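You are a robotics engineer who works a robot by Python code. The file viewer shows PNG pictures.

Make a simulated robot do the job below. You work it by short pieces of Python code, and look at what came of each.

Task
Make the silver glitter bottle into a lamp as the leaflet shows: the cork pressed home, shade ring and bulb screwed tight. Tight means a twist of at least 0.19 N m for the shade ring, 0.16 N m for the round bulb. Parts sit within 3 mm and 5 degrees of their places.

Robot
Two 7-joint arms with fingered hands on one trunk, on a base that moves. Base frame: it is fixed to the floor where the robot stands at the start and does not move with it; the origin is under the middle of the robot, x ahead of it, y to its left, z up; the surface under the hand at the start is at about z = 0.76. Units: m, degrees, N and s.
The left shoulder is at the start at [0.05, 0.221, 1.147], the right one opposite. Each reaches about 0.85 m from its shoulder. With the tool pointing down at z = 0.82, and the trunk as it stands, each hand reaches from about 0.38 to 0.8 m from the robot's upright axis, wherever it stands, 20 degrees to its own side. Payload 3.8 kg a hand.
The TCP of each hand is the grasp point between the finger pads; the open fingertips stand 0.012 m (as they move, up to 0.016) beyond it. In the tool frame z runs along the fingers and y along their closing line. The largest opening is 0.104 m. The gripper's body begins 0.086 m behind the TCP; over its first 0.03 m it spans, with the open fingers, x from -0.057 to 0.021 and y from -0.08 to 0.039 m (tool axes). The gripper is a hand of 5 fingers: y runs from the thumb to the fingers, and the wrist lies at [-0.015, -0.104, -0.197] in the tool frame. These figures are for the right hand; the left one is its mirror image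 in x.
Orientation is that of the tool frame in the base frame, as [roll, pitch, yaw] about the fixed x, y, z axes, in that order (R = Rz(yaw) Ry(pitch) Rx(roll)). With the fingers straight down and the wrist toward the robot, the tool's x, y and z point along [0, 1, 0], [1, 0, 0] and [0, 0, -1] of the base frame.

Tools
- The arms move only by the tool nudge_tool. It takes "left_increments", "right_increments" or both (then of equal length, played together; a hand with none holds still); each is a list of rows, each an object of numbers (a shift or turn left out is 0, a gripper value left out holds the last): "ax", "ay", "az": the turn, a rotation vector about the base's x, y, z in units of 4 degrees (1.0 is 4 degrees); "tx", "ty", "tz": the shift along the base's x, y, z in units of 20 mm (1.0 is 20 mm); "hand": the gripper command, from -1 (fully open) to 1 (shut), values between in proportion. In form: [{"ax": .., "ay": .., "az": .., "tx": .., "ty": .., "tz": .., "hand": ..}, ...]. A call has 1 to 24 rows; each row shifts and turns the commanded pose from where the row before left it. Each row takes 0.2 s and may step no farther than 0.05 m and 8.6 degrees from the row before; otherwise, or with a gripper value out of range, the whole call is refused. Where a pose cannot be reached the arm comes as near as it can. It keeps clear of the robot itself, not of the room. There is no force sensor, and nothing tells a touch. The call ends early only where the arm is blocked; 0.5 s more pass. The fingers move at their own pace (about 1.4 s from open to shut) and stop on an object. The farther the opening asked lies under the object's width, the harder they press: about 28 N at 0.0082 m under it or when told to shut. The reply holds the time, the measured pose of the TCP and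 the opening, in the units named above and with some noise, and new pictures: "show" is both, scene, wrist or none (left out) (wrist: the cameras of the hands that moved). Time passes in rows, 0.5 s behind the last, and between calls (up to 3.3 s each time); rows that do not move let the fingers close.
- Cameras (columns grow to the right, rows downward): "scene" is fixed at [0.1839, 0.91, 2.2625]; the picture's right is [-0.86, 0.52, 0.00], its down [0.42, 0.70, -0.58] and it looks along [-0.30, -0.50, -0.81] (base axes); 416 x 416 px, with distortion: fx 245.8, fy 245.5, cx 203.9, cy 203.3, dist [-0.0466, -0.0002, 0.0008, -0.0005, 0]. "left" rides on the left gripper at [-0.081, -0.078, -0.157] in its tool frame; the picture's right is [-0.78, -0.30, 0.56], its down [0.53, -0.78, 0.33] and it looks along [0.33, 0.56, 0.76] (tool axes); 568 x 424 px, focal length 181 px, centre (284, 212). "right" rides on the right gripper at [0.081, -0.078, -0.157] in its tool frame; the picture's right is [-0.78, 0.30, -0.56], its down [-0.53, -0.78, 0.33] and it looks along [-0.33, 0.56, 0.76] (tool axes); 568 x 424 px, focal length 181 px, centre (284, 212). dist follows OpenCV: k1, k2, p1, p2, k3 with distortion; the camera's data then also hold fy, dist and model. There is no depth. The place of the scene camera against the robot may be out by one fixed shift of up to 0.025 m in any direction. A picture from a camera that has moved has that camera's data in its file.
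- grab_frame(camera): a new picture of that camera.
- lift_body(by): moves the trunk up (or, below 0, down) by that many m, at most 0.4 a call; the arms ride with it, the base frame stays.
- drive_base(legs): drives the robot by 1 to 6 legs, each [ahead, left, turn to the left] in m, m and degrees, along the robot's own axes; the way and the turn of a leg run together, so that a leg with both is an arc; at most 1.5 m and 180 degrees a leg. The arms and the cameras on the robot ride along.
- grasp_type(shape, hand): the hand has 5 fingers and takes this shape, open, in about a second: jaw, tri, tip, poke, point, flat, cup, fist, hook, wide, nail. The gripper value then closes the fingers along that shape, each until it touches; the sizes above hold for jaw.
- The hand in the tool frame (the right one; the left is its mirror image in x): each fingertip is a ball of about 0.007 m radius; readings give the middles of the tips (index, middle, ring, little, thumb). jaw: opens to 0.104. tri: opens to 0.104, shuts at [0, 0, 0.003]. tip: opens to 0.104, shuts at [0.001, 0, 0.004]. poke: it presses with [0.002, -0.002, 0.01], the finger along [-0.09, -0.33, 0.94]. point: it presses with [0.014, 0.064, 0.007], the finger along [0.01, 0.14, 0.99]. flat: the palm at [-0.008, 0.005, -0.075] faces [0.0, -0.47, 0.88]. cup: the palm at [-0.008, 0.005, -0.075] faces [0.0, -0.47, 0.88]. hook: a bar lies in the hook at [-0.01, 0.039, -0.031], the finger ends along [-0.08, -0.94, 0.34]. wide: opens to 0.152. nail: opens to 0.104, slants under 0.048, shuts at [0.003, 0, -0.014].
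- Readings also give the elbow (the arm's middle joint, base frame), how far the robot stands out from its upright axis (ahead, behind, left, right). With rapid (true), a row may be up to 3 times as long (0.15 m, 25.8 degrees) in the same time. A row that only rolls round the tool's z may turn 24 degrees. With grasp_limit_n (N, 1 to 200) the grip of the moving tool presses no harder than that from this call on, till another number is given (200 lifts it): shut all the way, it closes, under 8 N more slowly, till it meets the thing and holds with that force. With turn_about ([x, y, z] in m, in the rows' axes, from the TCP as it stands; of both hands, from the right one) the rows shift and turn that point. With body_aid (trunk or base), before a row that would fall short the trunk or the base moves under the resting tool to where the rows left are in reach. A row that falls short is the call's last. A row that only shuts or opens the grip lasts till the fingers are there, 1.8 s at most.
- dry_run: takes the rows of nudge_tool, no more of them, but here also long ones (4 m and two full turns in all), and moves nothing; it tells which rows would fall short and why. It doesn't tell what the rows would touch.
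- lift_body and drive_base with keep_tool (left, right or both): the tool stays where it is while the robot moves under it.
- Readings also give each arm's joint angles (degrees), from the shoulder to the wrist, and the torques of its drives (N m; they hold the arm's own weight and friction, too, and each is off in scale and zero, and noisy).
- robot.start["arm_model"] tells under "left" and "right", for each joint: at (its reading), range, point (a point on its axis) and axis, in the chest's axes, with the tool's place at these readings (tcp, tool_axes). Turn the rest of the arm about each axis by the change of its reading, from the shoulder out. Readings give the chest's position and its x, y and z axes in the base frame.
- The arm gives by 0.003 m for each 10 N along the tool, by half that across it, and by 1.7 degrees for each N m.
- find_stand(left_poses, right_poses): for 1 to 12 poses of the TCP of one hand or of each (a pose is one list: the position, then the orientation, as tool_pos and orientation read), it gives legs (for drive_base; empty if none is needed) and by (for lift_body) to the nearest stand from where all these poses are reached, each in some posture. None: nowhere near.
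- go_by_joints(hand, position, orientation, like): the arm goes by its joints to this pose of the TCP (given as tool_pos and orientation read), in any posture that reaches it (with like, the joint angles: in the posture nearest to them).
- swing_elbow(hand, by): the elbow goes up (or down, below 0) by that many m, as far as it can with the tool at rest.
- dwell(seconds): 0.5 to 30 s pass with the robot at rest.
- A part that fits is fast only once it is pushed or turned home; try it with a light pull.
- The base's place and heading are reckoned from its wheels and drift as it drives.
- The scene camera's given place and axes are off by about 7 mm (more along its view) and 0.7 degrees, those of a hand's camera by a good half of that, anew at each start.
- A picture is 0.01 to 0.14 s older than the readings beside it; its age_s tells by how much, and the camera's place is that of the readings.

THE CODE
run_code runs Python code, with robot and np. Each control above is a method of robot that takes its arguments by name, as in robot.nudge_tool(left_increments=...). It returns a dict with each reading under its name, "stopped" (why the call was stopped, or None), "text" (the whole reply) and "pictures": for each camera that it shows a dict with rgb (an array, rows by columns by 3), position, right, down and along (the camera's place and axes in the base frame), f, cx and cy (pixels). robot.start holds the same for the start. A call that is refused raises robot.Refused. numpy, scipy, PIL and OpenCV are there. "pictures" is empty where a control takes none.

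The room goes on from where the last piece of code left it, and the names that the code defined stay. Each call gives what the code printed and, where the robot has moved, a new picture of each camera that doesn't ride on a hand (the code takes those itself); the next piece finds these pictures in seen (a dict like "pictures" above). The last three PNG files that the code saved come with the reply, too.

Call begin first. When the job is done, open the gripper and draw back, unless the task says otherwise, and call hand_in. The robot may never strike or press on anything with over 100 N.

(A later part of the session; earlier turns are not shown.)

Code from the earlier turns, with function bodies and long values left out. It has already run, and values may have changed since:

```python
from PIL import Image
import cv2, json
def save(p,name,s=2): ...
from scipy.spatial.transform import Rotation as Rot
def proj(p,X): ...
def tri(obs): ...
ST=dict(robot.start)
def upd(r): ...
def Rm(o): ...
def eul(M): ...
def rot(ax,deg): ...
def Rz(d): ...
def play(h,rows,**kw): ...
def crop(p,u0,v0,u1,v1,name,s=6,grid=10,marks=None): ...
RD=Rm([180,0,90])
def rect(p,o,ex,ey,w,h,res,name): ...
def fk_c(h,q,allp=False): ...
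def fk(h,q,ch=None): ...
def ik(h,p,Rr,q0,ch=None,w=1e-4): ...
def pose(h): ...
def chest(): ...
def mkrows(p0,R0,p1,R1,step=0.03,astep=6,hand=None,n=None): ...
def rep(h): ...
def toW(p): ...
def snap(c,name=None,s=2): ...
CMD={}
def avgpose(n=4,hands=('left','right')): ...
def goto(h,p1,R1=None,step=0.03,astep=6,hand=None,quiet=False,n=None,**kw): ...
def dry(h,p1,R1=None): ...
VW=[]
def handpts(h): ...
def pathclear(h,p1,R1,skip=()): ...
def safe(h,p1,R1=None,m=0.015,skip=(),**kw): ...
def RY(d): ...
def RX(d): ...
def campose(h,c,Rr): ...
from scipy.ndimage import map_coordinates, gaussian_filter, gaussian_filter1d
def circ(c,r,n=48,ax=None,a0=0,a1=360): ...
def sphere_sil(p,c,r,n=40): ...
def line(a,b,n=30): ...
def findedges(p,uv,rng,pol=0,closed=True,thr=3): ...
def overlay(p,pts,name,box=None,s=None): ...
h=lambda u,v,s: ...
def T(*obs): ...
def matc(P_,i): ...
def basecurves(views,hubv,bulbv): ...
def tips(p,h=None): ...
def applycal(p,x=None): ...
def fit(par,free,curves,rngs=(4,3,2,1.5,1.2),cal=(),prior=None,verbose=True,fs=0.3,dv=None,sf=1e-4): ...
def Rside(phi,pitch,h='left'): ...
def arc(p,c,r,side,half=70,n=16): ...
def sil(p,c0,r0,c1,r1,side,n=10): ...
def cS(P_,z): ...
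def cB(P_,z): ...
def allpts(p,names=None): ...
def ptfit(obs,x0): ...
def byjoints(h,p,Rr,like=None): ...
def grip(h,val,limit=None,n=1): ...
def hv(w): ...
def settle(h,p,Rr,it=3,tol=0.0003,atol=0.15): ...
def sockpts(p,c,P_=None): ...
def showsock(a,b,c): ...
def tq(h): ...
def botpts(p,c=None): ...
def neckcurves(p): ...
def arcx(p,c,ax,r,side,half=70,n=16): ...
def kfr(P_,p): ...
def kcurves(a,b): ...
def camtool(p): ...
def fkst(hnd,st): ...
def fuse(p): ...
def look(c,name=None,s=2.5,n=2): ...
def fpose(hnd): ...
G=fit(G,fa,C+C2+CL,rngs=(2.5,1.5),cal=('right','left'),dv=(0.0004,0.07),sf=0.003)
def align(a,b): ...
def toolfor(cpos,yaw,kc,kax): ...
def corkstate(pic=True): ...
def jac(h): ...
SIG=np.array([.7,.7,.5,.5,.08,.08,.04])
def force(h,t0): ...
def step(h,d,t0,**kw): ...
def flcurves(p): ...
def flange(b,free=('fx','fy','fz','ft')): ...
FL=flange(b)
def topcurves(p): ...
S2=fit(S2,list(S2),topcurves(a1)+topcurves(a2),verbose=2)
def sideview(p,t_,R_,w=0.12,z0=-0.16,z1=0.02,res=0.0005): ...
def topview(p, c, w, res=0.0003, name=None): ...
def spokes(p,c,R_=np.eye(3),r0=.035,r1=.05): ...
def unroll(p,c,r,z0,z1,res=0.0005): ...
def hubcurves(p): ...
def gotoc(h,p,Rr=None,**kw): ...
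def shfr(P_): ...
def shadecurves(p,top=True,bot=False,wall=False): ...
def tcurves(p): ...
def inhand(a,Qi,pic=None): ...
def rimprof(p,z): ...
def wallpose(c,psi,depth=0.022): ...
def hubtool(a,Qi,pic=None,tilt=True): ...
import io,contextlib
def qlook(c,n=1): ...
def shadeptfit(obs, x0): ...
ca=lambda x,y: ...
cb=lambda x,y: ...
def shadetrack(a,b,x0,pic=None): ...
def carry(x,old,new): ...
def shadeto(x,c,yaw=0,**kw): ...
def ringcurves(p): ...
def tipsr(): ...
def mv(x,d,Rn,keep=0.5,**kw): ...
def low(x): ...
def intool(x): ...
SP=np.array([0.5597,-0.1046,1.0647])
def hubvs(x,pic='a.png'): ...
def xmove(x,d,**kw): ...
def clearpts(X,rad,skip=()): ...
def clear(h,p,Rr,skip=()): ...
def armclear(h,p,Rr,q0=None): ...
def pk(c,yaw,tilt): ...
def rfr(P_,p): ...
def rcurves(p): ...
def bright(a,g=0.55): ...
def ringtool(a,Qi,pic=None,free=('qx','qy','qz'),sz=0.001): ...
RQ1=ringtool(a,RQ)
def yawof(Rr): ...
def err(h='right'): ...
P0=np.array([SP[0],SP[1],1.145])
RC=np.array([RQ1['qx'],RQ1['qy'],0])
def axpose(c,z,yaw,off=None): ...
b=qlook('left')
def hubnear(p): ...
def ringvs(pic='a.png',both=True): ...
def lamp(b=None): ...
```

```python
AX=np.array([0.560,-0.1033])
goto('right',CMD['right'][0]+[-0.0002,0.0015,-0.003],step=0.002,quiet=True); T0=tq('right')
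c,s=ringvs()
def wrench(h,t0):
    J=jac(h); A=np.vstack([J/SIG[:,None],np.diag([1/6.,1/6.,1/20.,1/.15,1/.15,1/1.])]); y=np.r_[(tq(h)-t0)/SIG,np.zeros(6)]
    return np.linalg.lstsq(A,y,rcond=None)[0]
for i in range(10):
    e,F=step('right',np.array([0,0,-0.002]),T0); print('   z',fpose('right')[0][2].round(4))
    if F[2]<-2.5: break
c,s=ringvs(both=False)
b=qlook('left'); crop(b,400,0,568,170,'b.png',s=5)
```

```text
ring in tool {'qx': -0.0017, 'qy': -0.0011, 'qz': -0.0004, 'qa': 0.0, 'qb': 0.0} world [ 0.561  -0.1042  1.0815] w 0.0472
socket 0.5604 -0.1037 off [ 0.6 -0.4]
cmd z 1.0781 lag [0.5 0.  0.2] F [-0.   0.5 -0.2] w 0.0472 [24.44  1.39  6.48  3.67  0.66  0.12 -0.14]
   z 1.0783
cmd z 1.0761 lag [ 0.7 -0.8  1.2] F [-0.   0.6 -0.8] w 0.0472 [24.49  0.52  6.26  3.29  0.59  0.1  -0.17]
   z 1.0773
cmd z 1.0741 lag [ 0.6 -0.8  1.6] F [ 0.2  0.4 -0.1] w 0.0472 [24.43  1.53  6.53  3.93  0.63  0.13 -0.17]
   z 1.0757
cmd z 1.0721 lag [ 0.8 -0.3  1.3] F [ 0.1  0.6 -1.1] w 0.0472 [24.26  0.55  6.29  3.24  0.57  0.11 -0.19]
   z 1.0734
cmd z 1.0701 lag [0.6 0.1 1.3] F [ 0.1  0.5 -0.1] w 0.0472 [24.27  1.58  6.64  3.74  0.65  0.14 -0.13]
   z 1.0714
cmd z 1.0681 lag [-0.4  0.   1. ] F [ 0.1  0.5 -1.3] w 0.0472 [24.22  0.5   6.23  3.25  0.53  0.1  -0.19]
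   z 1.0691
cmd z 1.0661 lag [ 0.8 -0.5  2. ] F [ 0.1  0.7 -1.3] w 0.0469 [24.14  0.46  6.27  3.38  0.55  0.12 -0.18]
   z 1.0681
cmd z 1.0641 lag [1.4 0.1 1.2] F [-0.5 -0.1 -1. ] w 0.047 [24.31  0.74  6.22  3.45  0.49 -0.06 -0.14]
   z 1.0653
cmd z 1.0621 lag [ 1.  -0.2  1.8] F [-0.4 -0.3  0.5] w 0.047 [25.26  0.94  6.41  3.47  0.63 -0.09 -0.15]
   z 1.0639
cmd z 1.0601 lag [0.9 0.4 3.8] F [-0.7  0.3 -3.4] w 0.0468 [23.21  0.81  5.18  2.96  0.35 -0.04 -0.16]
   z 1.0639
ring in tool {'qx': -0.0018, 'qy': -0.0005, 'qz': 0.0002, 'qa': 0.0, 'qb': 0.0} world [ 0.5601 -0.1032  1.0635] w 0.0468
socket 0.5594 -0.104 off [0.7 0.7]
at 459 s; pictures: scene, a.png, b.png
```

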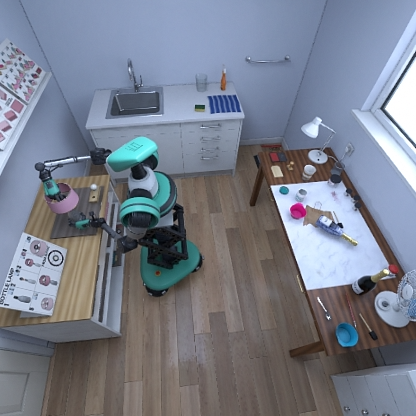

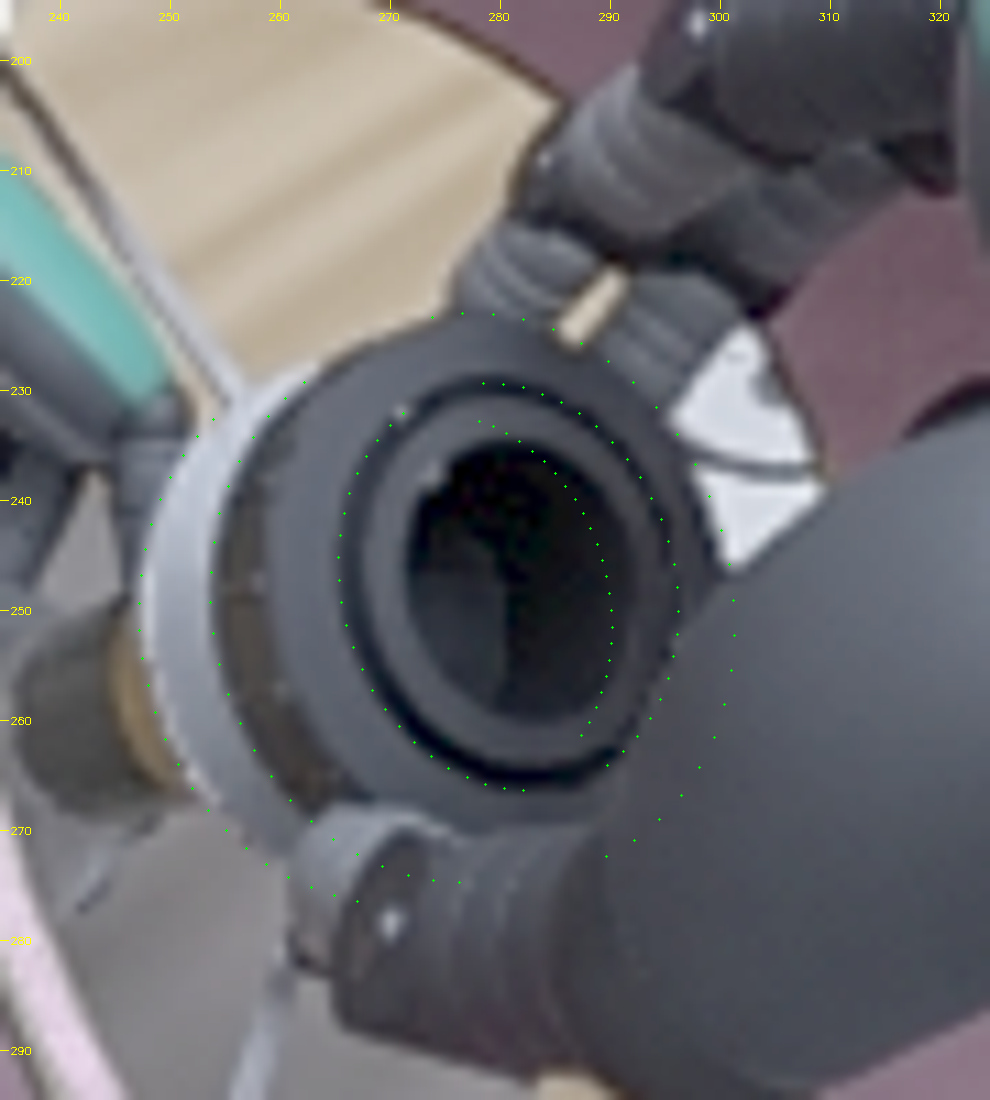

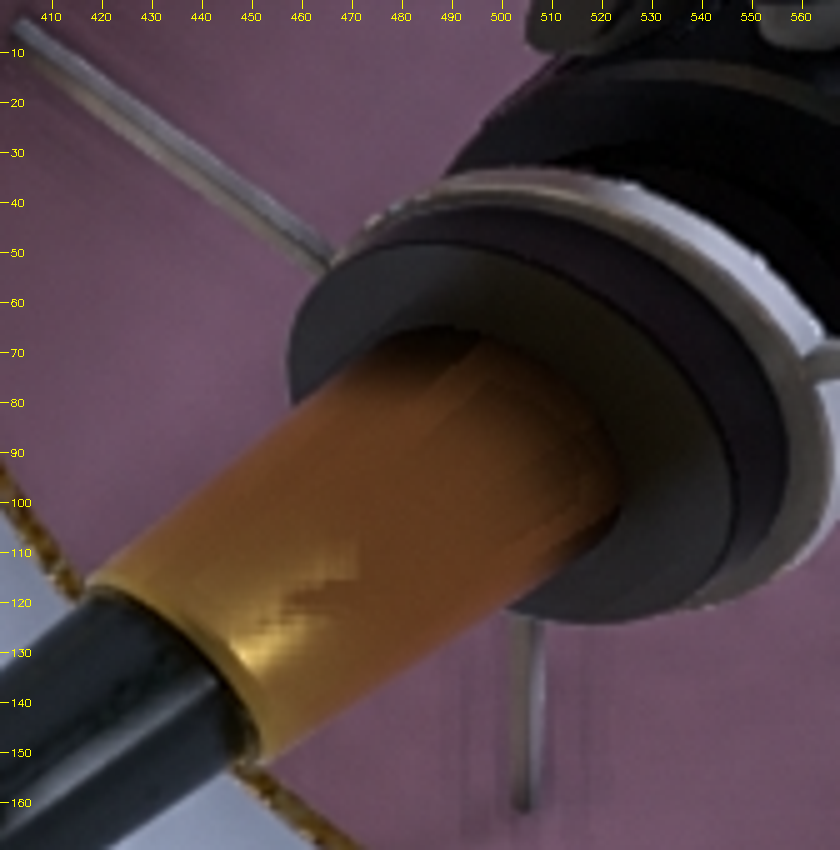

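```python
LOG=[]
def turn(y1,dz=0.0,astep=4,tag=''):
    p0,R0=CMD['right']; y0=yawof(R0); c=p0+R0@RC
    n=max(1,int(np.ceil(abs(y1-y0)/astep))); rows=[]; pp,RR=p0,R0
    for i in range(1,n+1):
        Rn=Rz((y1-y0)*i/n)@R0; pn=c+[0,0,dz*i/n]-Rn@RC; rows+=mkrows(pp,RR,pn,Rn,n=1); pp,RR=pn,Rn
    r=play('right',rows); CMD['right']=(pp,RR)
    if r['stopped']: CMD['right']=pose('right'); raise RuntimeError(r['text'])
    t_,R_=fpose('right'); e,ea=err(); cc=t_+R_@RC
    LOG.append(dict(tag=tag,yaw=y1,z=t_[2],cz=pp[2],tq=tq('right'),ltq=tq('left'),J=jac('right'),q=ST['right_joint angles']))
    print('%s yaw %4.0f z %.4f cmd %.4f xy %s lag %s dyaw %.2f t567 %s l567 %s w %.4f'%(tag,y1,t_[2],pp[2],((cc[:2]-AX)*1e3).round(1),e,ea[2],tq('right')[4:],tq('left')[4:],ST['right_width']))
    return t_,e
print(jac('right')[6])
RC=np.array([-0.0018,-0.0005,0])
goto('right',CMD['right'][0]+[-0.0004,-0.0003,0.0005],quiet=True)
for y in range(95,-26,-20):
    t_,e=turn(y,dz=-0.0002,tag='s1')
c,s=ringvs(both=False)
b=qlook('left'); crop(b,400,0,568,170,'b.png',s=5); lamp(b)
```

```text
[-0.036  -0.0029  0.0092 -0.249   0.549  -0.7979]
s1 yaw   95 z 1.0634 cmd 1.0604 xy [-0.3 -0.3] lag [0.8 0.2 3. ] dyaw -0.20 t567 [ 0.18  0.15 -0.12] l567 [-0.9   0.55  0.  ] w 0.0468
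s1 yaw   75 z 1.0628 cmd 1.0602 xy [-0.5 -0.1] lag [0.6 0.4 2.6] dyaw 0.10 t567 [ 0.11  0.35 -0.17] l567 [-0.91  0.44 -0.01] w 0.0469
s1 yaw   55 z 1.0640 cmd 1.0600 xy [-0.3 -0. ] lag [0.8 0.5 4. ] dyaw -0.10 t567 [-0.1   0.46 -0.13] l567 [-0.85  0.48 -0.09] w 0.0473
s1 yaw   35 z 1.0637 cmd 1.0598 xy [-0.4 -0.2] lag [0.7 0.3 3.9] dyaw -0.30 t567 [-0.33  0.37 -0.14] l567 [-0.88  0.45  0.  ] w 0.0469
s1 yaw   15 z 1.0628 cmd 1.0596 xy [-0.5  0. ] lag [0.6 0.5 3.2] dyaw -0.10 t567 [-0.49  0.28 -0.12] l567 [-0.8   0.51 -0.08] w 0.0469
s1 yaw   -5 z 1.0625 cmd 1.0594 xy [-0.9  0.2] lag [0.2 0.7 3.1] dyaw -0.40 t567 [-0.49  0.19 -0.14] l567 [-0.79  0.51 -0.09] w 0.0469
s1 yaw  -25 z 1.0627 cmd 1.0592 xy [-0.7 -0.9] lag [ 0.4 -0.4  3.5] dyaw -0.20 t567 [-0.71  0.01 -0.14] l567 [-0.85  0.59  0.01] w 0.0471
ring in tool {'qx': -0.0021, 'qy': -0.0007, 'qz': 0.0004, 'qa': 0.0, 'qb': 0.0} world [ 0.559  -0.1046  1.062 ] w 0.0471
socket 0.5594 -0.1051 off [-0.4  0.5]
flange 0.5598 -0.1032 neck 0.5601 -0.103 left [ 0.5604 -0.1037  0.8533] 0.0619 [[-0.0087, 0.0376, 0.0051], [0.0085, 0.0388, 0.0046], [-0.0008, -0.0383, 0.0036]]
at 470 s; pictures: scene, a.png, b.png
```

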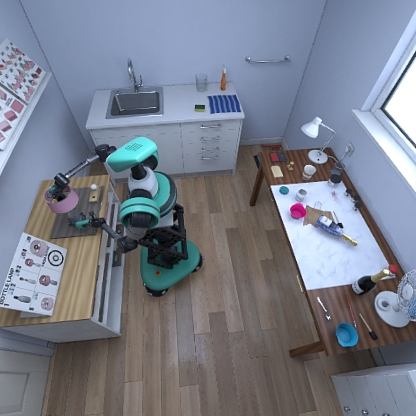

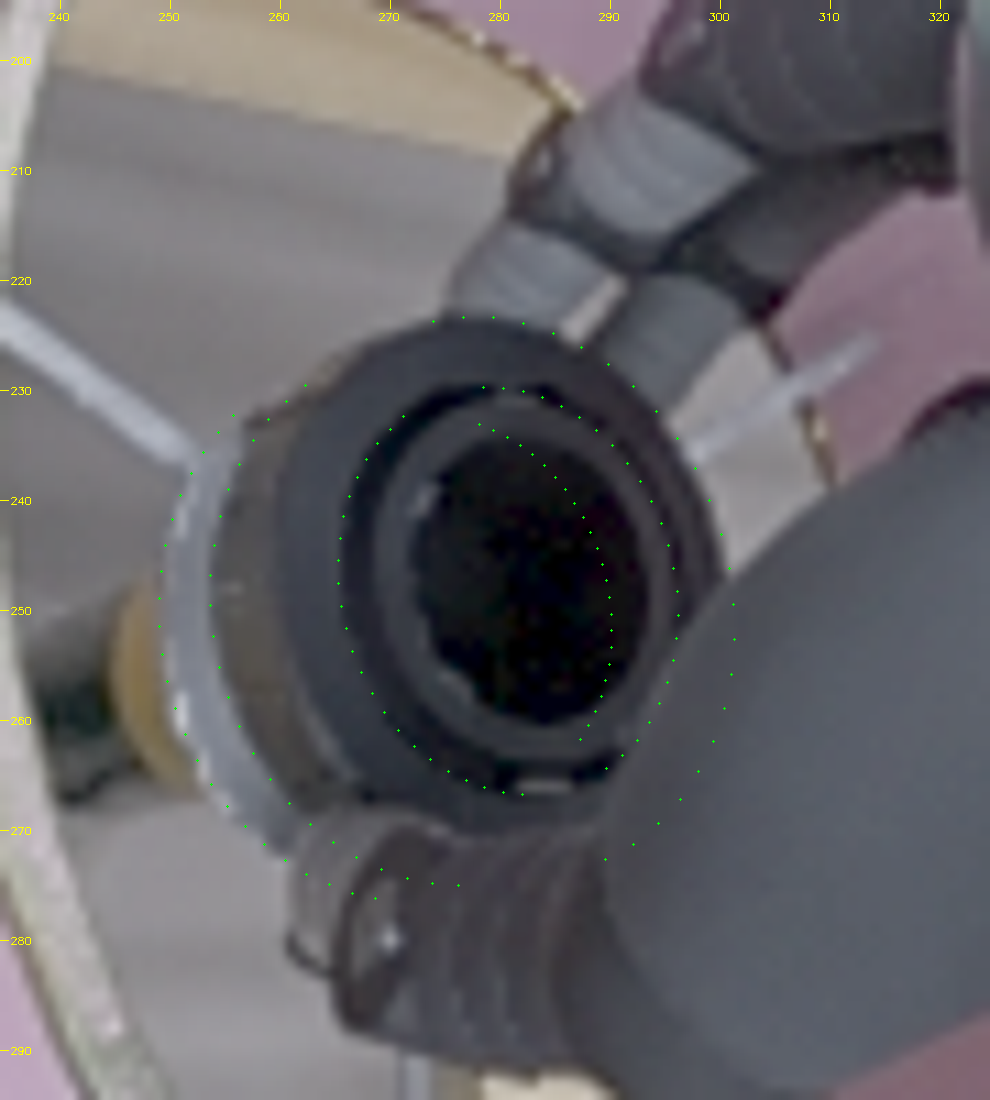

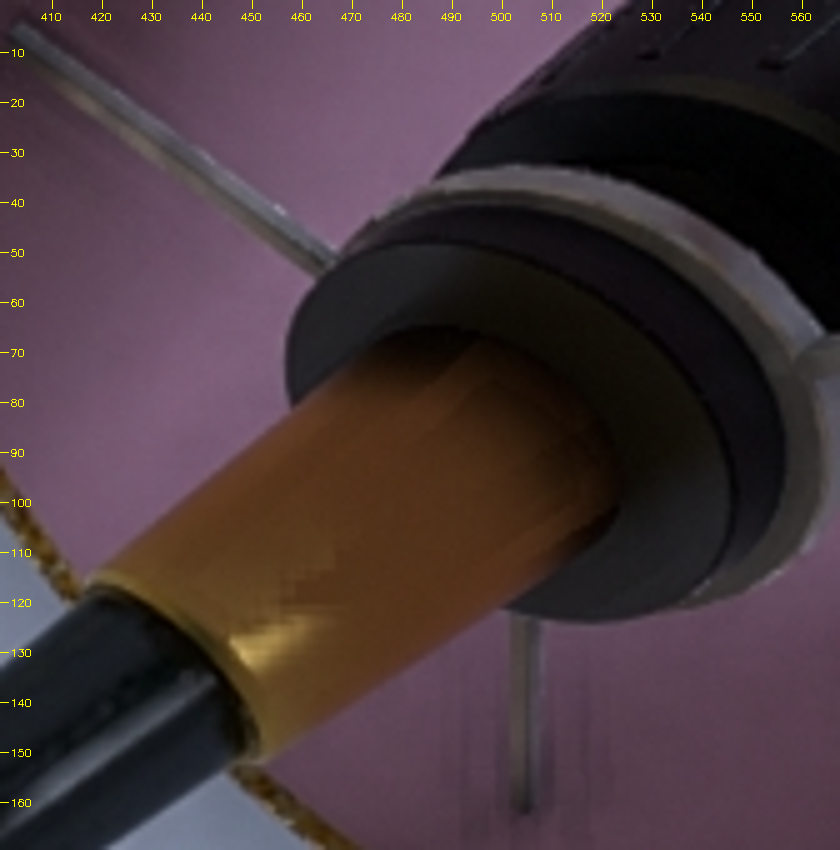

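```python
def ringz(z0,b=None,pic=None):
    b=bright(b or qlook('left',2),0.5); f=fit(FL,['fx','fy','fz'],flcurves(b)[1:]+flcurves(b)[:1],rngs=(4,3,2,1.5),verbose=0,prior=dict(fx=(.56,.0005),fy=(-.1035,.0005)))
    an=np.radians(np.arange(118,165,1.5)); zs=np.arange(1.040,1.060,0.0001); A,Z=np.meshgrid(an,zs)
    X=np.stack([f['fx']+.0275*np.cos(A),f['fy']+.0275*np.sin(A),Z+f['fz']-1.035],-1); uv=proj(b,X.reshape(-1,3))
    v=map_coordinates(b['rgb'].astype(float).mean(2),[uv[:,1],uv[:,0]],order=1,mode='nearest').reshape(A.shape).mean(1); g=gaussian_filter1d(v,2,order=1)
    m=abs(zs-z0)<0.002; z=zs[m][np.argmax(g[m])]
    print('ring bottom %.4f (edge %.2f) flange'%(z,g[m].max()),round(f['fx'],4),round(f['fy'],4),round(f['fz'],4))
    if pic: overlay(b,[circ([f['fx'],f['fy'],z+f['fz']-1.035],.0275,20,a0=90,a1=220)],pic,box=(440,0,568,130))
    return z
lv=[p for p in VW if p['cam']=='left']
print([p['id'] for p in lv[-3:]])
ringz(1.051,lv[-2]); zr=ringz(1.050,lv[-1],'b.png')
def quiet(f,*a,**k):
    with contextlib.redirect_stdout(io.StringIO()): return f(*a,**k)
def setz(ztrue,xy=None):
    t_,R_=fpose('right'); d=np.zeros(3); d[2]=ztrue-t_[2]
    if xy is not None: d[:2]=xy-(t_+R_@RC)[:2]
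    goto('right',CMD['right'][0]+d,step=0.003,quiet=True)
ZOFF=0.0011
def regrip(ztcp,y=115,wopen=0.064,force=8):
    p0,R0=CMD['right']; goto('right',[p0[0],p0[1],ztcp-ZOFF],quiet=True)
    quiet(grip,'right',hv(wopen))
    quiet(turn,y,dz=0,astep=7); LOG.pop()
    quiet(grip,'right',1,limit=4,n=3); quiet(grip,'right',1,limit=force,n=2)
    t_,R_=fpose('right'); print('regrip z %.4f'%t_[2],'xy',(((t_+R_@RC)[:2]-AX)*1e3).round(1),'t567',tq('right')[4:]); tipsr()
regrip(zr+0.0122)
ringz(zr)
for y in range(80,-26,-35):
    t_,e=turn(y,dz=-0.0006,tag='s2')
zr=ringz(zr-0.001,pic='a.png')
```

```text
[133, 136, 138]
ring bottom 1.0497 (edge 4.27) flange 0.5601 -0.1037 1.0348
ring bottom 1.0486 (edge 5.32) flange 0.5602 -0.1034 1.0352
regrip z 1.0623 xy [-0.4 -0.6] t567 [ 0.37  0.01 -0.17]
tips [[0.0088, 0.0285, 0.0033], [-0.0097, 0.0305, 0.0041], [0.0002, -0.0339, 0.003]] 0.0477
ring bottom 1.0485 (edge 4.91) flange 0.5602 -0.1035 1.0351
s2 yaw   80 z 1.0621 cmd 1.0591 xy [ 0.4 -0.4] lag [1.5 0.1 3. ] dyaw -0.30 t567 [ 0.06  0.33 -0.13] l567 [-0.79  0.61 -0.05] w 0.0474
s2 yaw   45 z 1.0616 cmd 1.0585 xy [ 0.3 -1.4] lag [ 1.5 -0.9  3.1] dyaw -0.10 t567 [-0.3   0.16 -0.17] l567 [-0.82  0.69  0.  ] w 0.0475
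s2 yaw   10 z 1.0611 cmd 1.0579 xy [-1. -1.] lag [ 0.1 -0.5  3.2] dyaw -0.20 t567 [-0.4  -0.11 -0.19] l567 [-0.86  0.72  0.07] w 0.0475
s2 yaw  -25 z 1.0608 cmd 1.0573 xy [-0.4 -1. ] lag [ 0.7 -0.5  3.5] dyaw -0.10 t567 [-0.36 -0.3  -0.17] l567 [-0.86  0.65 -0.03] w 0.0482
ring bottom 1.0475 (edge 4.95) flange 0.5598 -0.1042 1.036
at 490 s; pictures: scene, b.png, a.png
```

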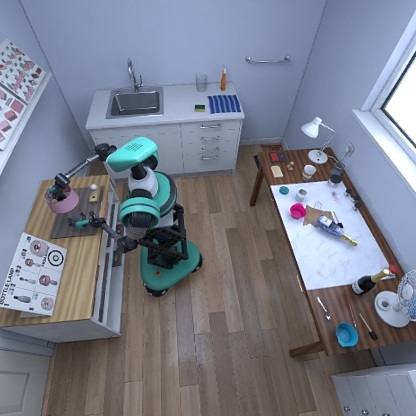

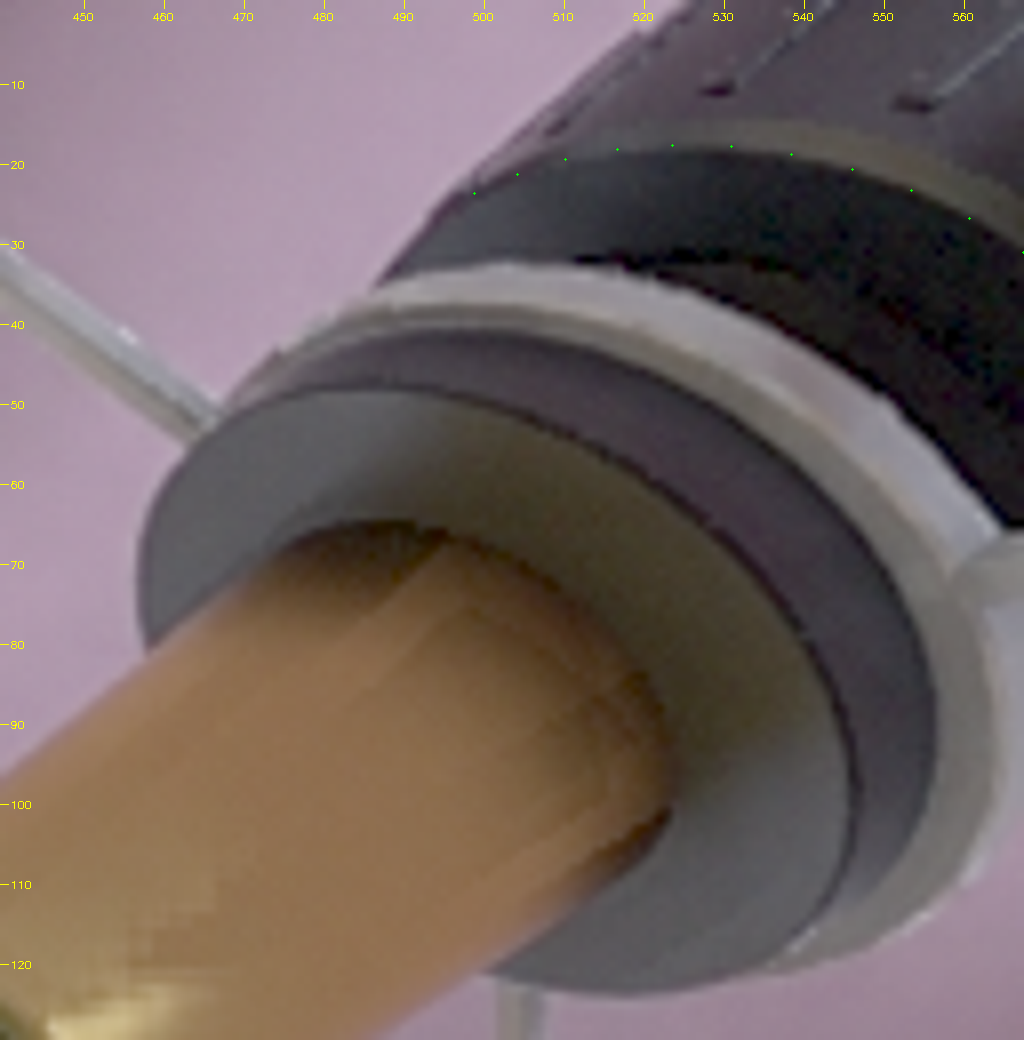

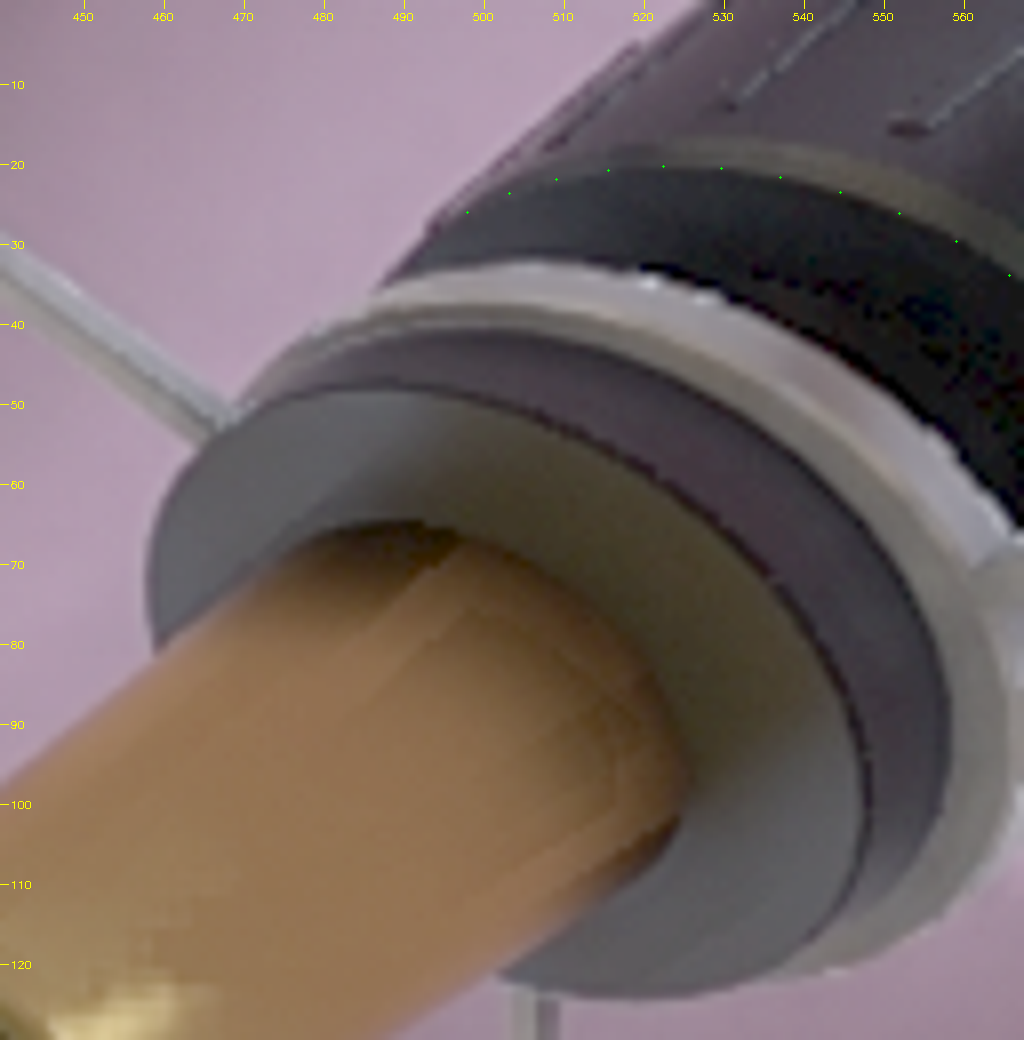

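```python
def ringz(z0,b=None,pic=None):
    b=bright(b or qlook('left',2),0.5); f=fit(FL,['fx','fy','fz'],flcurves(b),rngs=(4,3,2,1.5),verbose=0,prior=dict(fx=(.56,.0005),fy=(-.1035,.0005)))
    an=np.radians(np.arange(118,165,1.5)); zs=np.arange(1.036,1.060,0.0001); A,Z=np.meshgrid(an,zs)
    X=np.stack([f['fx']+.0275*np.cos(A),f['fy']+.0275*np.sin(A),Z+f['fz']-1.035],-1); uv=proj(b,X.reshape(-1,3))
    v=map_coordinates(b['rgb'].astype(float).mean(2),[uv[:,1],uv[:,0]],order=1,mode='nearest').reshape(A.shape).mean(1); g=gaussian_filter1d(v,2,order=1)
    m=abs(zs-z0)<0.0012; z=zs[m][np.argmax(g[m])]
    print('ring bottom %.4f (edge %.2f) flange'%(z,g[m].max()),round(f['fx'],4),round(f['fy'],4),round(f['fz'],4))
    if pic: overlay(b,[circ([f['fx'],f['fy'],z+f['fz']-1.035],.0275,20,a0=90,a1=220)],pic,box=(440,0,568,130))
    return z
stop=False
for k in range(4):
    regrip(zr+0.0122)
    for y in range(80,-26,-35):
        t_,e=turn(y,dz=-0.0004,tag='s%d'%(k+3))
        if abs(tq('right')[6]+0.15)>0.11: stop=True; break
    z_=ringz(zr-0.0011,pic='a.png')
    if zr-z_<0.0005: stop=True
    zr=z_
    if stop: break
```

```text
regrip z 1.0602 xy [ 0.1 -1.1] t567 [ 0.41 -0.02 -0.18]
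tips [[0.0094, 0.0312, 0.0041], [-0.0094, 0.0322, 0.0038], [0.0, -0.0329, 0.0029]] 0.0476
s3 yaw   80 z 1.0592 cmd 1.0582 xy [ 0.3 -0.6] lag [ 1.4 -0.1  1. ] dyaw 0.10 t567 [ 0.38  0.38 -0.11] l567 [-0.83  0.41 -0.05] w 0.0476
s3 yaw   45 z 1.0591 cmd 1.0578 xy [-0.3 -1.6] lag [ 0.8 -1.1  1.3] dyaw -0.40 t567 [-0.18  0.88 -0.14] l567 [-0.7   0.58 -0.03] w 0.0476
s3 yaw   10 z 1.0598 cmd 1.0574 xy [-0.2 -1.1] lag [ 0.9 -0.6  2.4] dyaw -0.20 t567 [-0.98  0.55 -0.1 ] l567 [-0.65  0.49 -0.08] w 0.0476
s3 yaw  -25 z 1.0594 cmd 1.0570 xy [-0.8 -2.3] lag [ 0.3 -1.8  2.4] dyaw -0.10 t567 [-1.27  0.13 -0.15] l567 [-0.61  0.48 -0.22] w 0.0474
ring bottom 1.0462 (edge 4.31) flange 0.5598 -0.1038 1.0351
regrip z 1.0600 xy [-0.1 -0.8] t567 [ 0.33  0.04 -0.15]
tips [[0.0083, 0.0308, 0.0034], [-0.0079, 0.0311, 0.0035], [0.0001, -0.033, 0.0032]] 0.0475
s4 yaw   80 z 1.0608 cmd 1.0569 xy [-0.6 -0.8] lag [ 0.5 -0.3  3.9] dyaw -0.40 t567 [ 0.36  0.61 -0.14] l567 [-0.79  0.49 -0.1 ] w 0.0475
s4 yaw   45 z 1.0613 cmd 1.0565 xy [ 0.7 -0.8] lag [ 1.8 -0.3  4.8] dyaw -0.60 t567 [-0.34  0.71 -0.13] l567 [-0.78  0.6  -0.07] w 0.0475
s4 yaw   10 z 1.0610 cmd 1.0561 xy [ 0.1 -1.9] lag [ 1.3 -1.4  4.9] dyaw -0.20 t567 [-0.8   0.28 -0.15] l567 [-0.67  0.58 -0.12] w 0.0459
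s4 yaw  -25 z 1.0599 cmd 1.0557 xy [ 0.4 -0.8] lag [ 1.5 -0.4  4.2] dyaw -0.20 t567 [-1.03 -0.07 -0.16] l567 [-0.77  0.64 -0.12] w 0.0463
ring bottom 1.0452 (edge 4.44) flange 0.5598 -0.1035 1.0354
regrip z 1.0616 xy [-0.2 -1.4] t567 [ 0.51  0.05 -0.15]
tips [[0.0086, 0.0307, 0.0039], [-0.009, 0.0319, 0.0045], [0.0002, -0.0326, 0.0025]] 0.049
s5 yaw   80 z 1.0617 cmd 1.0559 xy [ 0.2 -0.6] lag [ 1.3 -0.1  5.8] dyaw -0.20 t567 [ 0.34  0.55 -0.12] l567 [-0.72  0.56  0.05] w 0.0483
s5 yaw   45 z 1.0616 cmd 1.0555 xy [-0.6 -1.1] lag [ 0.5 -0.6  6.1] dyaw -0.60 t567 [-0.28  0.88 -0.14] l567 [-0.66  0.44 -0.17] w 0.0487
s5 yaw   10 z 1.0606 cmd 1.0551 xy [ 0.  -2.5] lag [ 1.1 -2.   5.5] dyaw -0.20 t567 [-0.93  0.4  -0.12] l567 [-0.71  0.55 -0.1 ] w 0.0487
s5 yaw  -25 z 1.0607 cmd 1.0547 xy [ 0.6 -1.4] lag [ 1.7 -0.9  6. ] dyaw -0.50 t567 [-1.09  0.01 -0.11] l567 [-0.75  0.42 -0.12] w 0.0487
ring bottom 1.0440 (edge 4.10) flange 0.56 -0.1036 1.0352
regrip z 1.0615 xy [-0.5 -1.4] t567 [ 0.38  0.08 -0.16]
tips [[0.0085, 0.0297, 0.0036], [-0.0095, 0.0319, 0.0038], [0.0001, -0.0331, 0.0034]] 0.0478
s6 yaw   80 z 1.0620 cmd 1.0547 xy [ 0.8 -1.6] lag [ 1.9 -1.1  7.3] dyaw -0.20 t567 [ 0.28  0.54 -0.14] l567 [-0.91  0.5  -0.08] w 0.0478
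s6 yaw   45 z 1.0623 cmd 1.0543 xy [ 0.2 -2.2] lag [ 1.3 -1.7  8. ] dyaw -0.10 t567 [-0.33  0.74 -0.15] l567 [-0.94  0.54 -0.01] w 0.0478
s6 yaw   10 z 1.0619 cmd 1.0539 xy [-0.5 -1.7] lag [ 0.6 -1.2  8. ] dyaw -0.70 t567 [-0.89  0.33 -0.13] l567 [-0.78  0.59  0.02] w 0.0478
s6 yaw  -25 z 1.0617 cmd 1.0535 xy [-0.3 -0.7] lag [ 0.8 -0.2  8.2] dyaw -0.30 t567 [-1.04 -0.05 -0.12] l567 [-0.71  0.54 -0.03] w 0.0475
ring bottom 1.0428 (edge 2.47) flange 0.56 -0.1034 1.0357
at 565 s; pictures: scene, a.png
```

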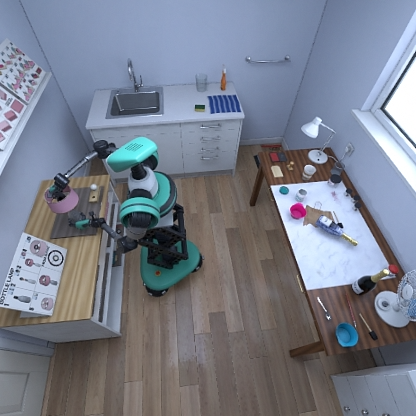

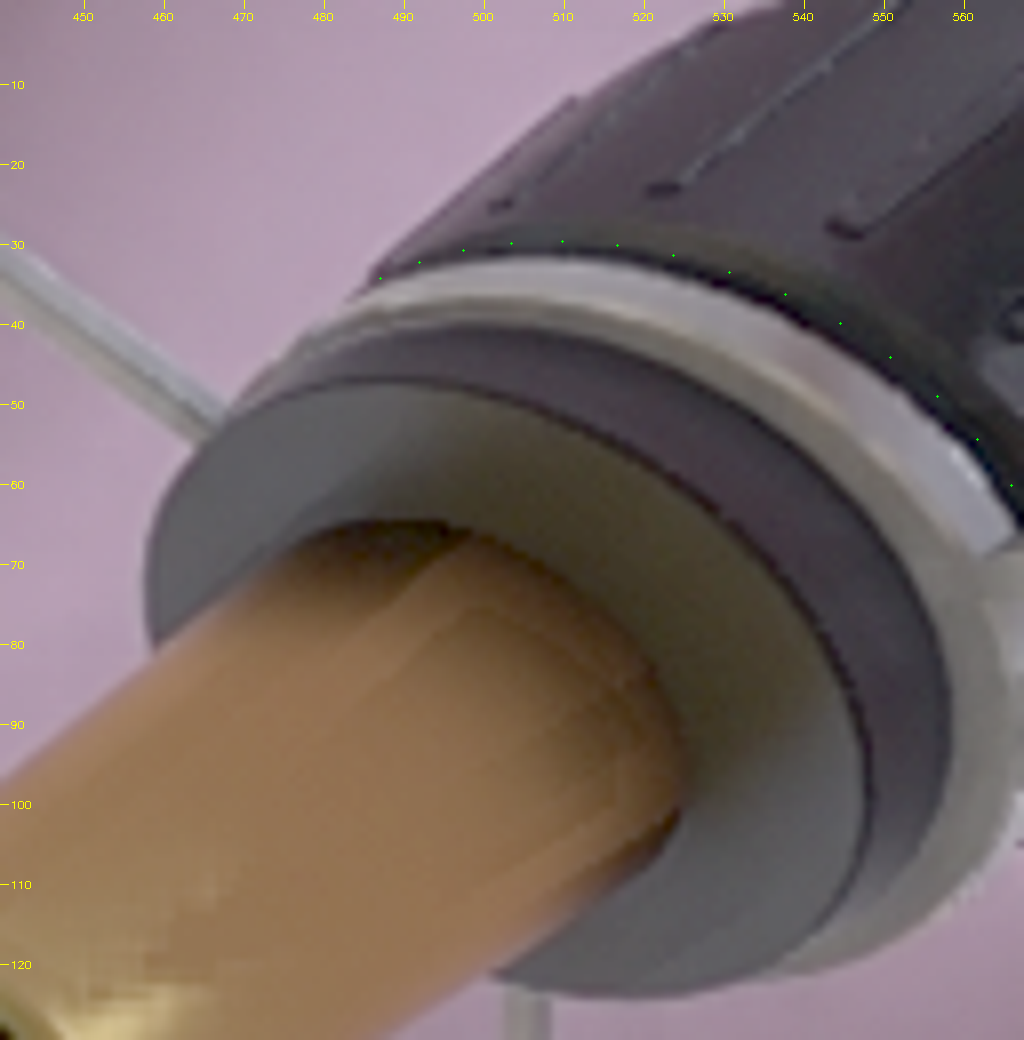

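```python
grip('right',hv(0.064))
def zt(): return fpose('right')[0][2]
z0=zt(); print(z0)
for per in (0.004,0.007,0.012,0.03):
    nrow=24
    play('right',[{'tz':per}]*nrow); z1=zt(); print(per,'expected %.1f'%(per*20*nrow),'got %.1f'%((z1-z0)*1e3)); z0=z1
```

```text
right w 0.0649 tips [[0.0092, 0.0387, 0.0033], [-0.0086, 0.0394, 0.0043], [-0.0254, -0.006, -0.0587], [-0.0373, -0.008, -0.0626], [-0.0003, -0.0394, 0.0028]]
1.0623649877116252
0.004 expected 1.9 got 2.1
0.007 expected 3.4 got 2.2
0.012 expected 5.8 got 4.6
0.03 expected 14.4 got 13.7
at 586 s; pictures: scene
```

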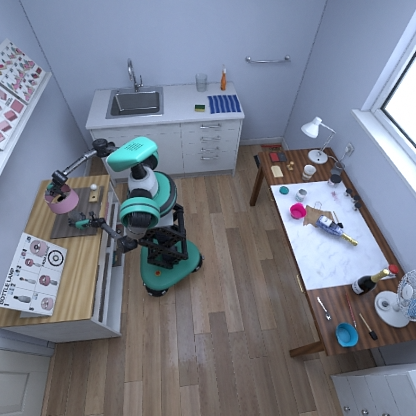

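```python
CMD['right']=(CMD['right'][0]+[0,0,0.02*24*(0.004+0.007+0.012+0.03)],CMD['right'][1])
print(chest(),ST['trunk travel left (down, up)'],ST['robot x, y, heading'])
for i in range(3):
    upd(robot.dwell(seconds=2)); print(*err(),ST['right_joint angles'],tq('right'))
for l in LOG: print(l['tag'],l['yaw'],l['q'],l['tq'])
a=qlook('right',2); save(bright(a,.8),'a.png',2)
```

```text
(array([-0.0157,  0.0002,  1.2549]), array([[ 0.9989, -0.0056,  0.0469],
       [ 0.0057,  1.    ,  0.0002],
       [-0.0469,  0.0001,  0.9989]])) [-0.324, 0.132] [-0.0011, -0.0022, -23.9]
[ 1.9 -1.3  7.3] [-0.23  0.22 -0.3 ] [85.9, 31.3, -76.7, 95.2, 47.8, -97.3, 82.3] [21.61  0.87  8.96  1.23 -0.66  0.11 -0.16]
[ 1.9 -1.3  7.4] [-0.23  0.22 -0.3 ] [85.9, 31.3, -76.7, 95.2, 47.8, -97.3, 82.3] [21.44  0.94  9.08  1.21 -0.67  0.1  -0.16]
[ 1.9 -1.3  7.4] [-0.23  0.22 -0.3 ] [85.9, 31.3, -76.7, 95.2, 47.8, -97.3, 82.3] [21.39  0.91  9.03  1.34 -0.67  0.08 -0.16]
s1 95 [77.1, 29.2, -59.3, 64.8, 100.3, -87.0, -62.2] [20.85  2.11  6.75  2.89  0.18  0.15 -0.12]
s1 75 [73.9, 35.9, -59.0, 78.0, 93.4, -76.1, -39.3] [20.23  2.09  7.79  2.44  0.11  0.35 -0.17]
s1 55 [73.0, 40.8, -61.5, 88.6, 82.2, -68.1, -13.1] [21.32  2.29  8.56  2.08 -0.1   0.46 -0.13]
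s1 35 [73.1, 42.3, -63.6, 96.3, 66.9, -68.3, 15.2] [20.42  2.39  8.65  1.75 -0.33  0.37 -0.14]
s1 15 [74.9, 41.0, -66.5, 100.2, 54.6, -74.9, 40.9] [20.53  1.65  8.82  1.75 -0.49  0.28 -0.12]
s1 -5 [76.6, 36.6, -69.1, 100.3, 45.5, -86.4, 62.9] [19.77  2.04  8.69  1.71 -0.49  0.19 -0.14]
s1 -25 [77.3, 30.1, -69.6, 95.9, 40.3, -99.2, 79.7] [21.37  1.75  8.43  1.64 -0.71  0.01 -0.14]
s2 80 [74.9, 34.8, -59.8, 74.9, 96.4, -77.9, -45.1] [21.55  3.55  8.07  2.64  0.06  0.33 -0.13]
s2 45 [74.7, 42.7, -64.6, 92.7, 76.4, -66.0, 1.1] [18.82  3.84  7.73  1.72 -0.3   0.16 -0.17]
s2 10 [76.2, 40.8, -68.7, 100.8, 52.2, -76.4, 47.5] [18.12  2.62  7.79  1.56 -0.4  -0.11 -0.19]
s2 -25 [78.2, 30.8, -71.3, 96.2, 41.0, -98.0, 80.8] [18.72  1.38  7.15  1.33 -0.36 -0.3  -0.17]
s3 80 [76.0, 35.2, -62.4, 74.5, 98.0, -76.6, -45.9] [22.74  2.69  8.33  2.75  0.38  0.38 -0.11]
s3 45 [76.4, 43.4, -67.4, 93.1, 77.2, -64.7, 1.9] [22.74  3.35 11.71  1.67 -0.18  0.88 -0.14]
s3 10 [77.5, 40.8, -70.2, 100.6, 53.2, -76.3, 47.8] [24.47  1.66 11.67  1.72 -0.98  0.55 -0.1 ]
s3 -25 [78.8, 30.8, -72.4, 95.8, 41.7, -97.9, 81.0] [24.68  1.53 10.84  2.01 -1.27  0.13 -0.15]
s4 80 [76.6, 35.5, -62.9, 74.9, 98.2, -76.3, -45.1] [23.    2.73  9.55  2.62  0.36  0.61 -0.14]
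s4 45 [77.4, 43.4, -68.2, 92.7, 77.9, -64.4, 2.1] [22.99  2.17 10.58  1.36 -0.34  0.71 -0.13]
s4 10 [78.8, 41.2, -71.9, 100.3, 54.1, -75.1, 48.3] [21.98  1.95  9.98  1.34 -0.8   0.28 -0.15]
s4 -25 [80.5, 31.2, -74.1, 95.7, 43.5, -96.9, 81.9] [23.1   1.83  9.56  1.49 -1.03 -0.07 -0.16]
s5 80 [77.7, 35.6, -64.5, 74.4, 99.4, -76.1, -45.7] [23.37  2.83  9.76  2.59  0.34  0.55 -0.12]
s5 45 [77.7, 43.7, -69.2, 93.0, 78.0, -63.6, 2.2] [22.06  3.05 10.61  1.73 -0.28  0.88 -0.14]
s5 10 [80.3, 41.6, -73.5, 100.4, 55.1, -74.5, 48.9] [22.64  1.73 10.4   1.04 -0.93  0.4  -0.12]
s5 -25 [82.3, 31.3, -75.9, 95.5, 44.9, -96.6, 82.9] [23.17  2.25 10.17  1.67 -1.09  0.01 -0.11]
s6 80 [78.2, 36.2, -65.4, 74.8, 100.4, -75.3, -45.8] [22.78  2.46  9.37  2.25  0.28  0.54 -0.14]
s6 45 [79.4, 44.0, -71.0, 92.6, 79.6, -62.9, 1.9] [22.9   2.55 10.55  1.46 -0.33  0.74 -0.15]
s6 10 [81.7, 41.7, -75.4, 100.5, 55.3, -73.9, 49.9] [22.22  1.94 10.71  0.6  -0.89  0.33 -0.13]
s6 -25 [83.6, 31.6, -77.5, 95.6, 46.1, -95.8, 83.4] [23.36  1.62  9.67  0.67 -1.04 -0.05 -0.12]
at 593 s; pictures: scene, a.png
```

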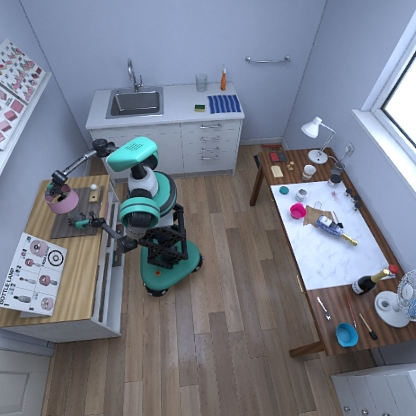

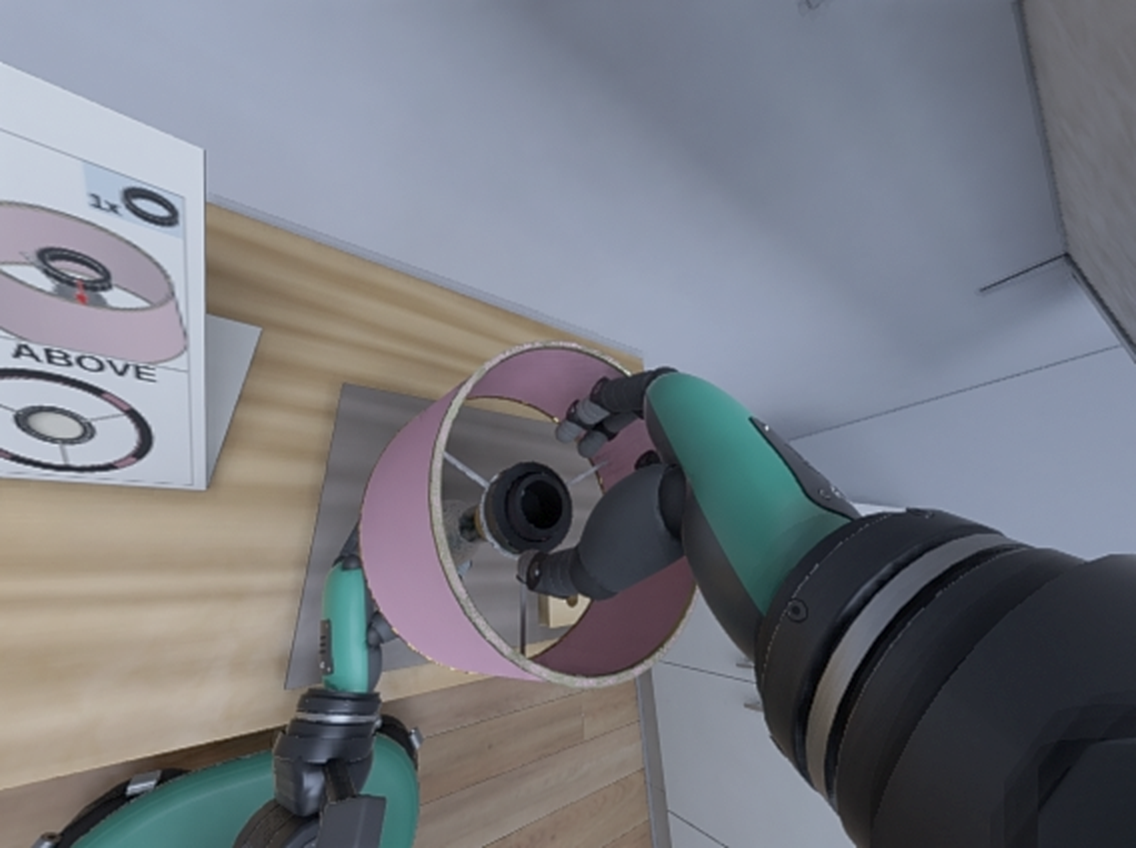

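```python
def resync():
    t_,R_=fpose('right'); CMD['right']=(t_,Rz(yawof(CMD['right'][1]))@RD)
def place(z,xy=AX,tol=0.0006):
    for i in range(3):
        resync(); t_,R_=CMD['right']; d=np.r_[xy-(t_+R_@RC)[:2],z-t_[2]]
        if np.linalg.norm(d)<tol: break
        goto('right',t_+d*(1 if np.linalg.norm(d)>0.003 else 0.7),step=0.004,quiet=True)
    resync()
def regrip(ztcp,y=115,wopen=0.064,force=8):
    quiet(grip,'right',hv(wopen)); resync()
    quiet(turn,y,dz=0.002,astep=7); LOG.pop()
    place(ztcp); print('open z %.4f'%zt(),'tq',tq('right'))
    quiet(grip,'right',1,limit=4,n=3); quiet(grip,'right',1,limit=force,n=2)
    t_,R_=fpose('right'); print('regrip z %.4f'%t_[2],'xy',(((t_+R_@RC)[:2]-AX)*1e3).round(1),'tq',tq('right')); tipsr()
RC=np.array([-0.0008,-0.0005,0]); AX=np.array([0.5598,-0.1038])
def ribs(b=None,pic=None):
    b=bright(b or qlook('left',2),0.5); f=fit(FL,['fx','fy','fz'],flcurves(b),rngs=(4,3,2,1.5),verbose=0,prior=dict(fx=(.56,.0005),fy=(-.1035,.0005)))
    an=np.arange(95,205,0.25); zs=np.arange(1.058,1.033,-0.0001); A,Z=np.meshgrid(np.radians(an),zs)
    X=np.stack([f['fx']+.028*np.cos(A),f['fy']+.028*np.sin(A),Z+f['fz']-1.035],-1); uv=proj(b,X.reshape(-1,3)).reshape(*A.shape,2).astype(np.float32)
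    im=cv2.remap(b['rgb'],uv[...,0],uv[...,1],cv2.INTER_CUBIC)
    for d in range(100,205,10): cv2.putText(im,str(d),((d-95)*4-10,245),0,.3,(255,255,0),1); cv2.line(im,((d-95)*4,228),((d-95)*4,235),(255,255,0),1)
    for z in (1.04,1.045,1.05): cv2.putText(im,'%.3f'%z,(0,int((1.058-z)*1e4)+3),0,.3,(0,255,0),1); cv2.line(im,(32,int((1.058-z)*1e4)),(40,int((1.058-z)*1e4)),(0,255,0),1)
    return im
RB=[ribs()]
for k,z in enumerate((1.0567,1.0558)):
    regrip(z)
    for y in range(80,-26,-35):
        t_,e=turn(y,dz=-0.0003,tag='s%d'%(k+7))
        if abs(tq('right')[6]+0.15)>0.11: break
    RB.append(ribs())
Image.fromarray(cv2.resize(np.hstack(RB),None,fx=1.2,fy=1.2)).save('a.png')
```

```text
open z 1.0575 tq [24.9   0.78  6.65  2.79  0.56  0.03 -0.15]
regrip z 1.0573 xy [0.4 2.2] tq [25.16  1.58  6.76  2.55  0.4   0.07 -0.16]
tips [[0.0084, 0.0295, 0.0038], [-0.0083, 0.0303, 0.0045], [0.0004, -0.0339, 0.0028]] 0.0478
s7 yaw   80 z 1.0573 cmd 1.0572 xy [-0.2  0.5] lag [-0.6 -1.6  0.1] dyaw -0.40 t567 [ 0.47  0.35 -0.1 ] l567 [-0.92  0.69  0.  ] w 0.0474
s7 yaw   45 z 1.0570 cmd 1.0569 xy [ 1.  -0.3] lag [ 0.6 -2.5  0.2] dyaw -0.20 t567 [ 0.01  0.91 -0.07] l567 [-0.85  0.48 -0.14] w 0.0472
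s7 yaw   10 z 1.0572 cmd 1.0566 xy [ 0.6 -0.1] lag [ 0.2 -2.2  0.7] dyaw -0.50 t567 [-0.59  0.69 -0.04] l567 [-0.84  0.38 -0.11] w 0.0474
s7 yaw  -25 z 1.0571 cmd 1.0563 xy [ 0.6 -0.1] lag [ 0.2 -2.2  0.9] dyaw -0.30 t567 [-1.04  0.2  -0.05] l567 [-0.72  0.27 -0.1 ] w 0.0471
open z 1.0555 tq [24.96  0.68  6.66  2.68  0.59 -0.03 -0.19]
regrip z 1.0555 xy [0.4 1. ] tq [25.24  1.71  6.66  2.02  0.35  0.08 -0.17]
tips [[0.0087, 0.0311, 0.0038], [-0.0092, 0.0318, 0.0038], [0.0002, -0.0324, 0.0028]] 0.0481
s8 yaw   80 z 1.0552 cmd 1.0552 xy [0.4 1.2] lag [ 0.   0.7 -0. ] dyaw -0.50 t567 [ 0.37  0.64 -0.11] l567 [-0.78  0.5  -0.11] w 0.0477
s8 yaw   45 z 1.0556 cmd 1.0549 xy [ 1.5 -0.7] lag [ 1.2 -1.2  0.6] dyaw -0.30 t567 [-0.25  0.89 -0.11] l567 [-0.86  0.27 -0.09] w 0.0476
s8 yaw   10 z 1.0555 cmd 1.0546 xy [ 1.3 -0.4] lag [ 1.  -0.9  0.9] dyaw -0.40 t567 [-0.81  0.76 -0.09] l567 [-0.8   0.32 -0.13] w 0.0475
s8 yaw  -25 z 1.0554 cmd 1.0543 xy [ 1.  -0.1] lag [ 0.6 -0.6  1. ] dyaw -0.60 t567 [-1.19  0.13 -0.07] l567 [-0.81  0.32 -0.14] w 0.0474
at 635 s; pictures: scene, a.png
```

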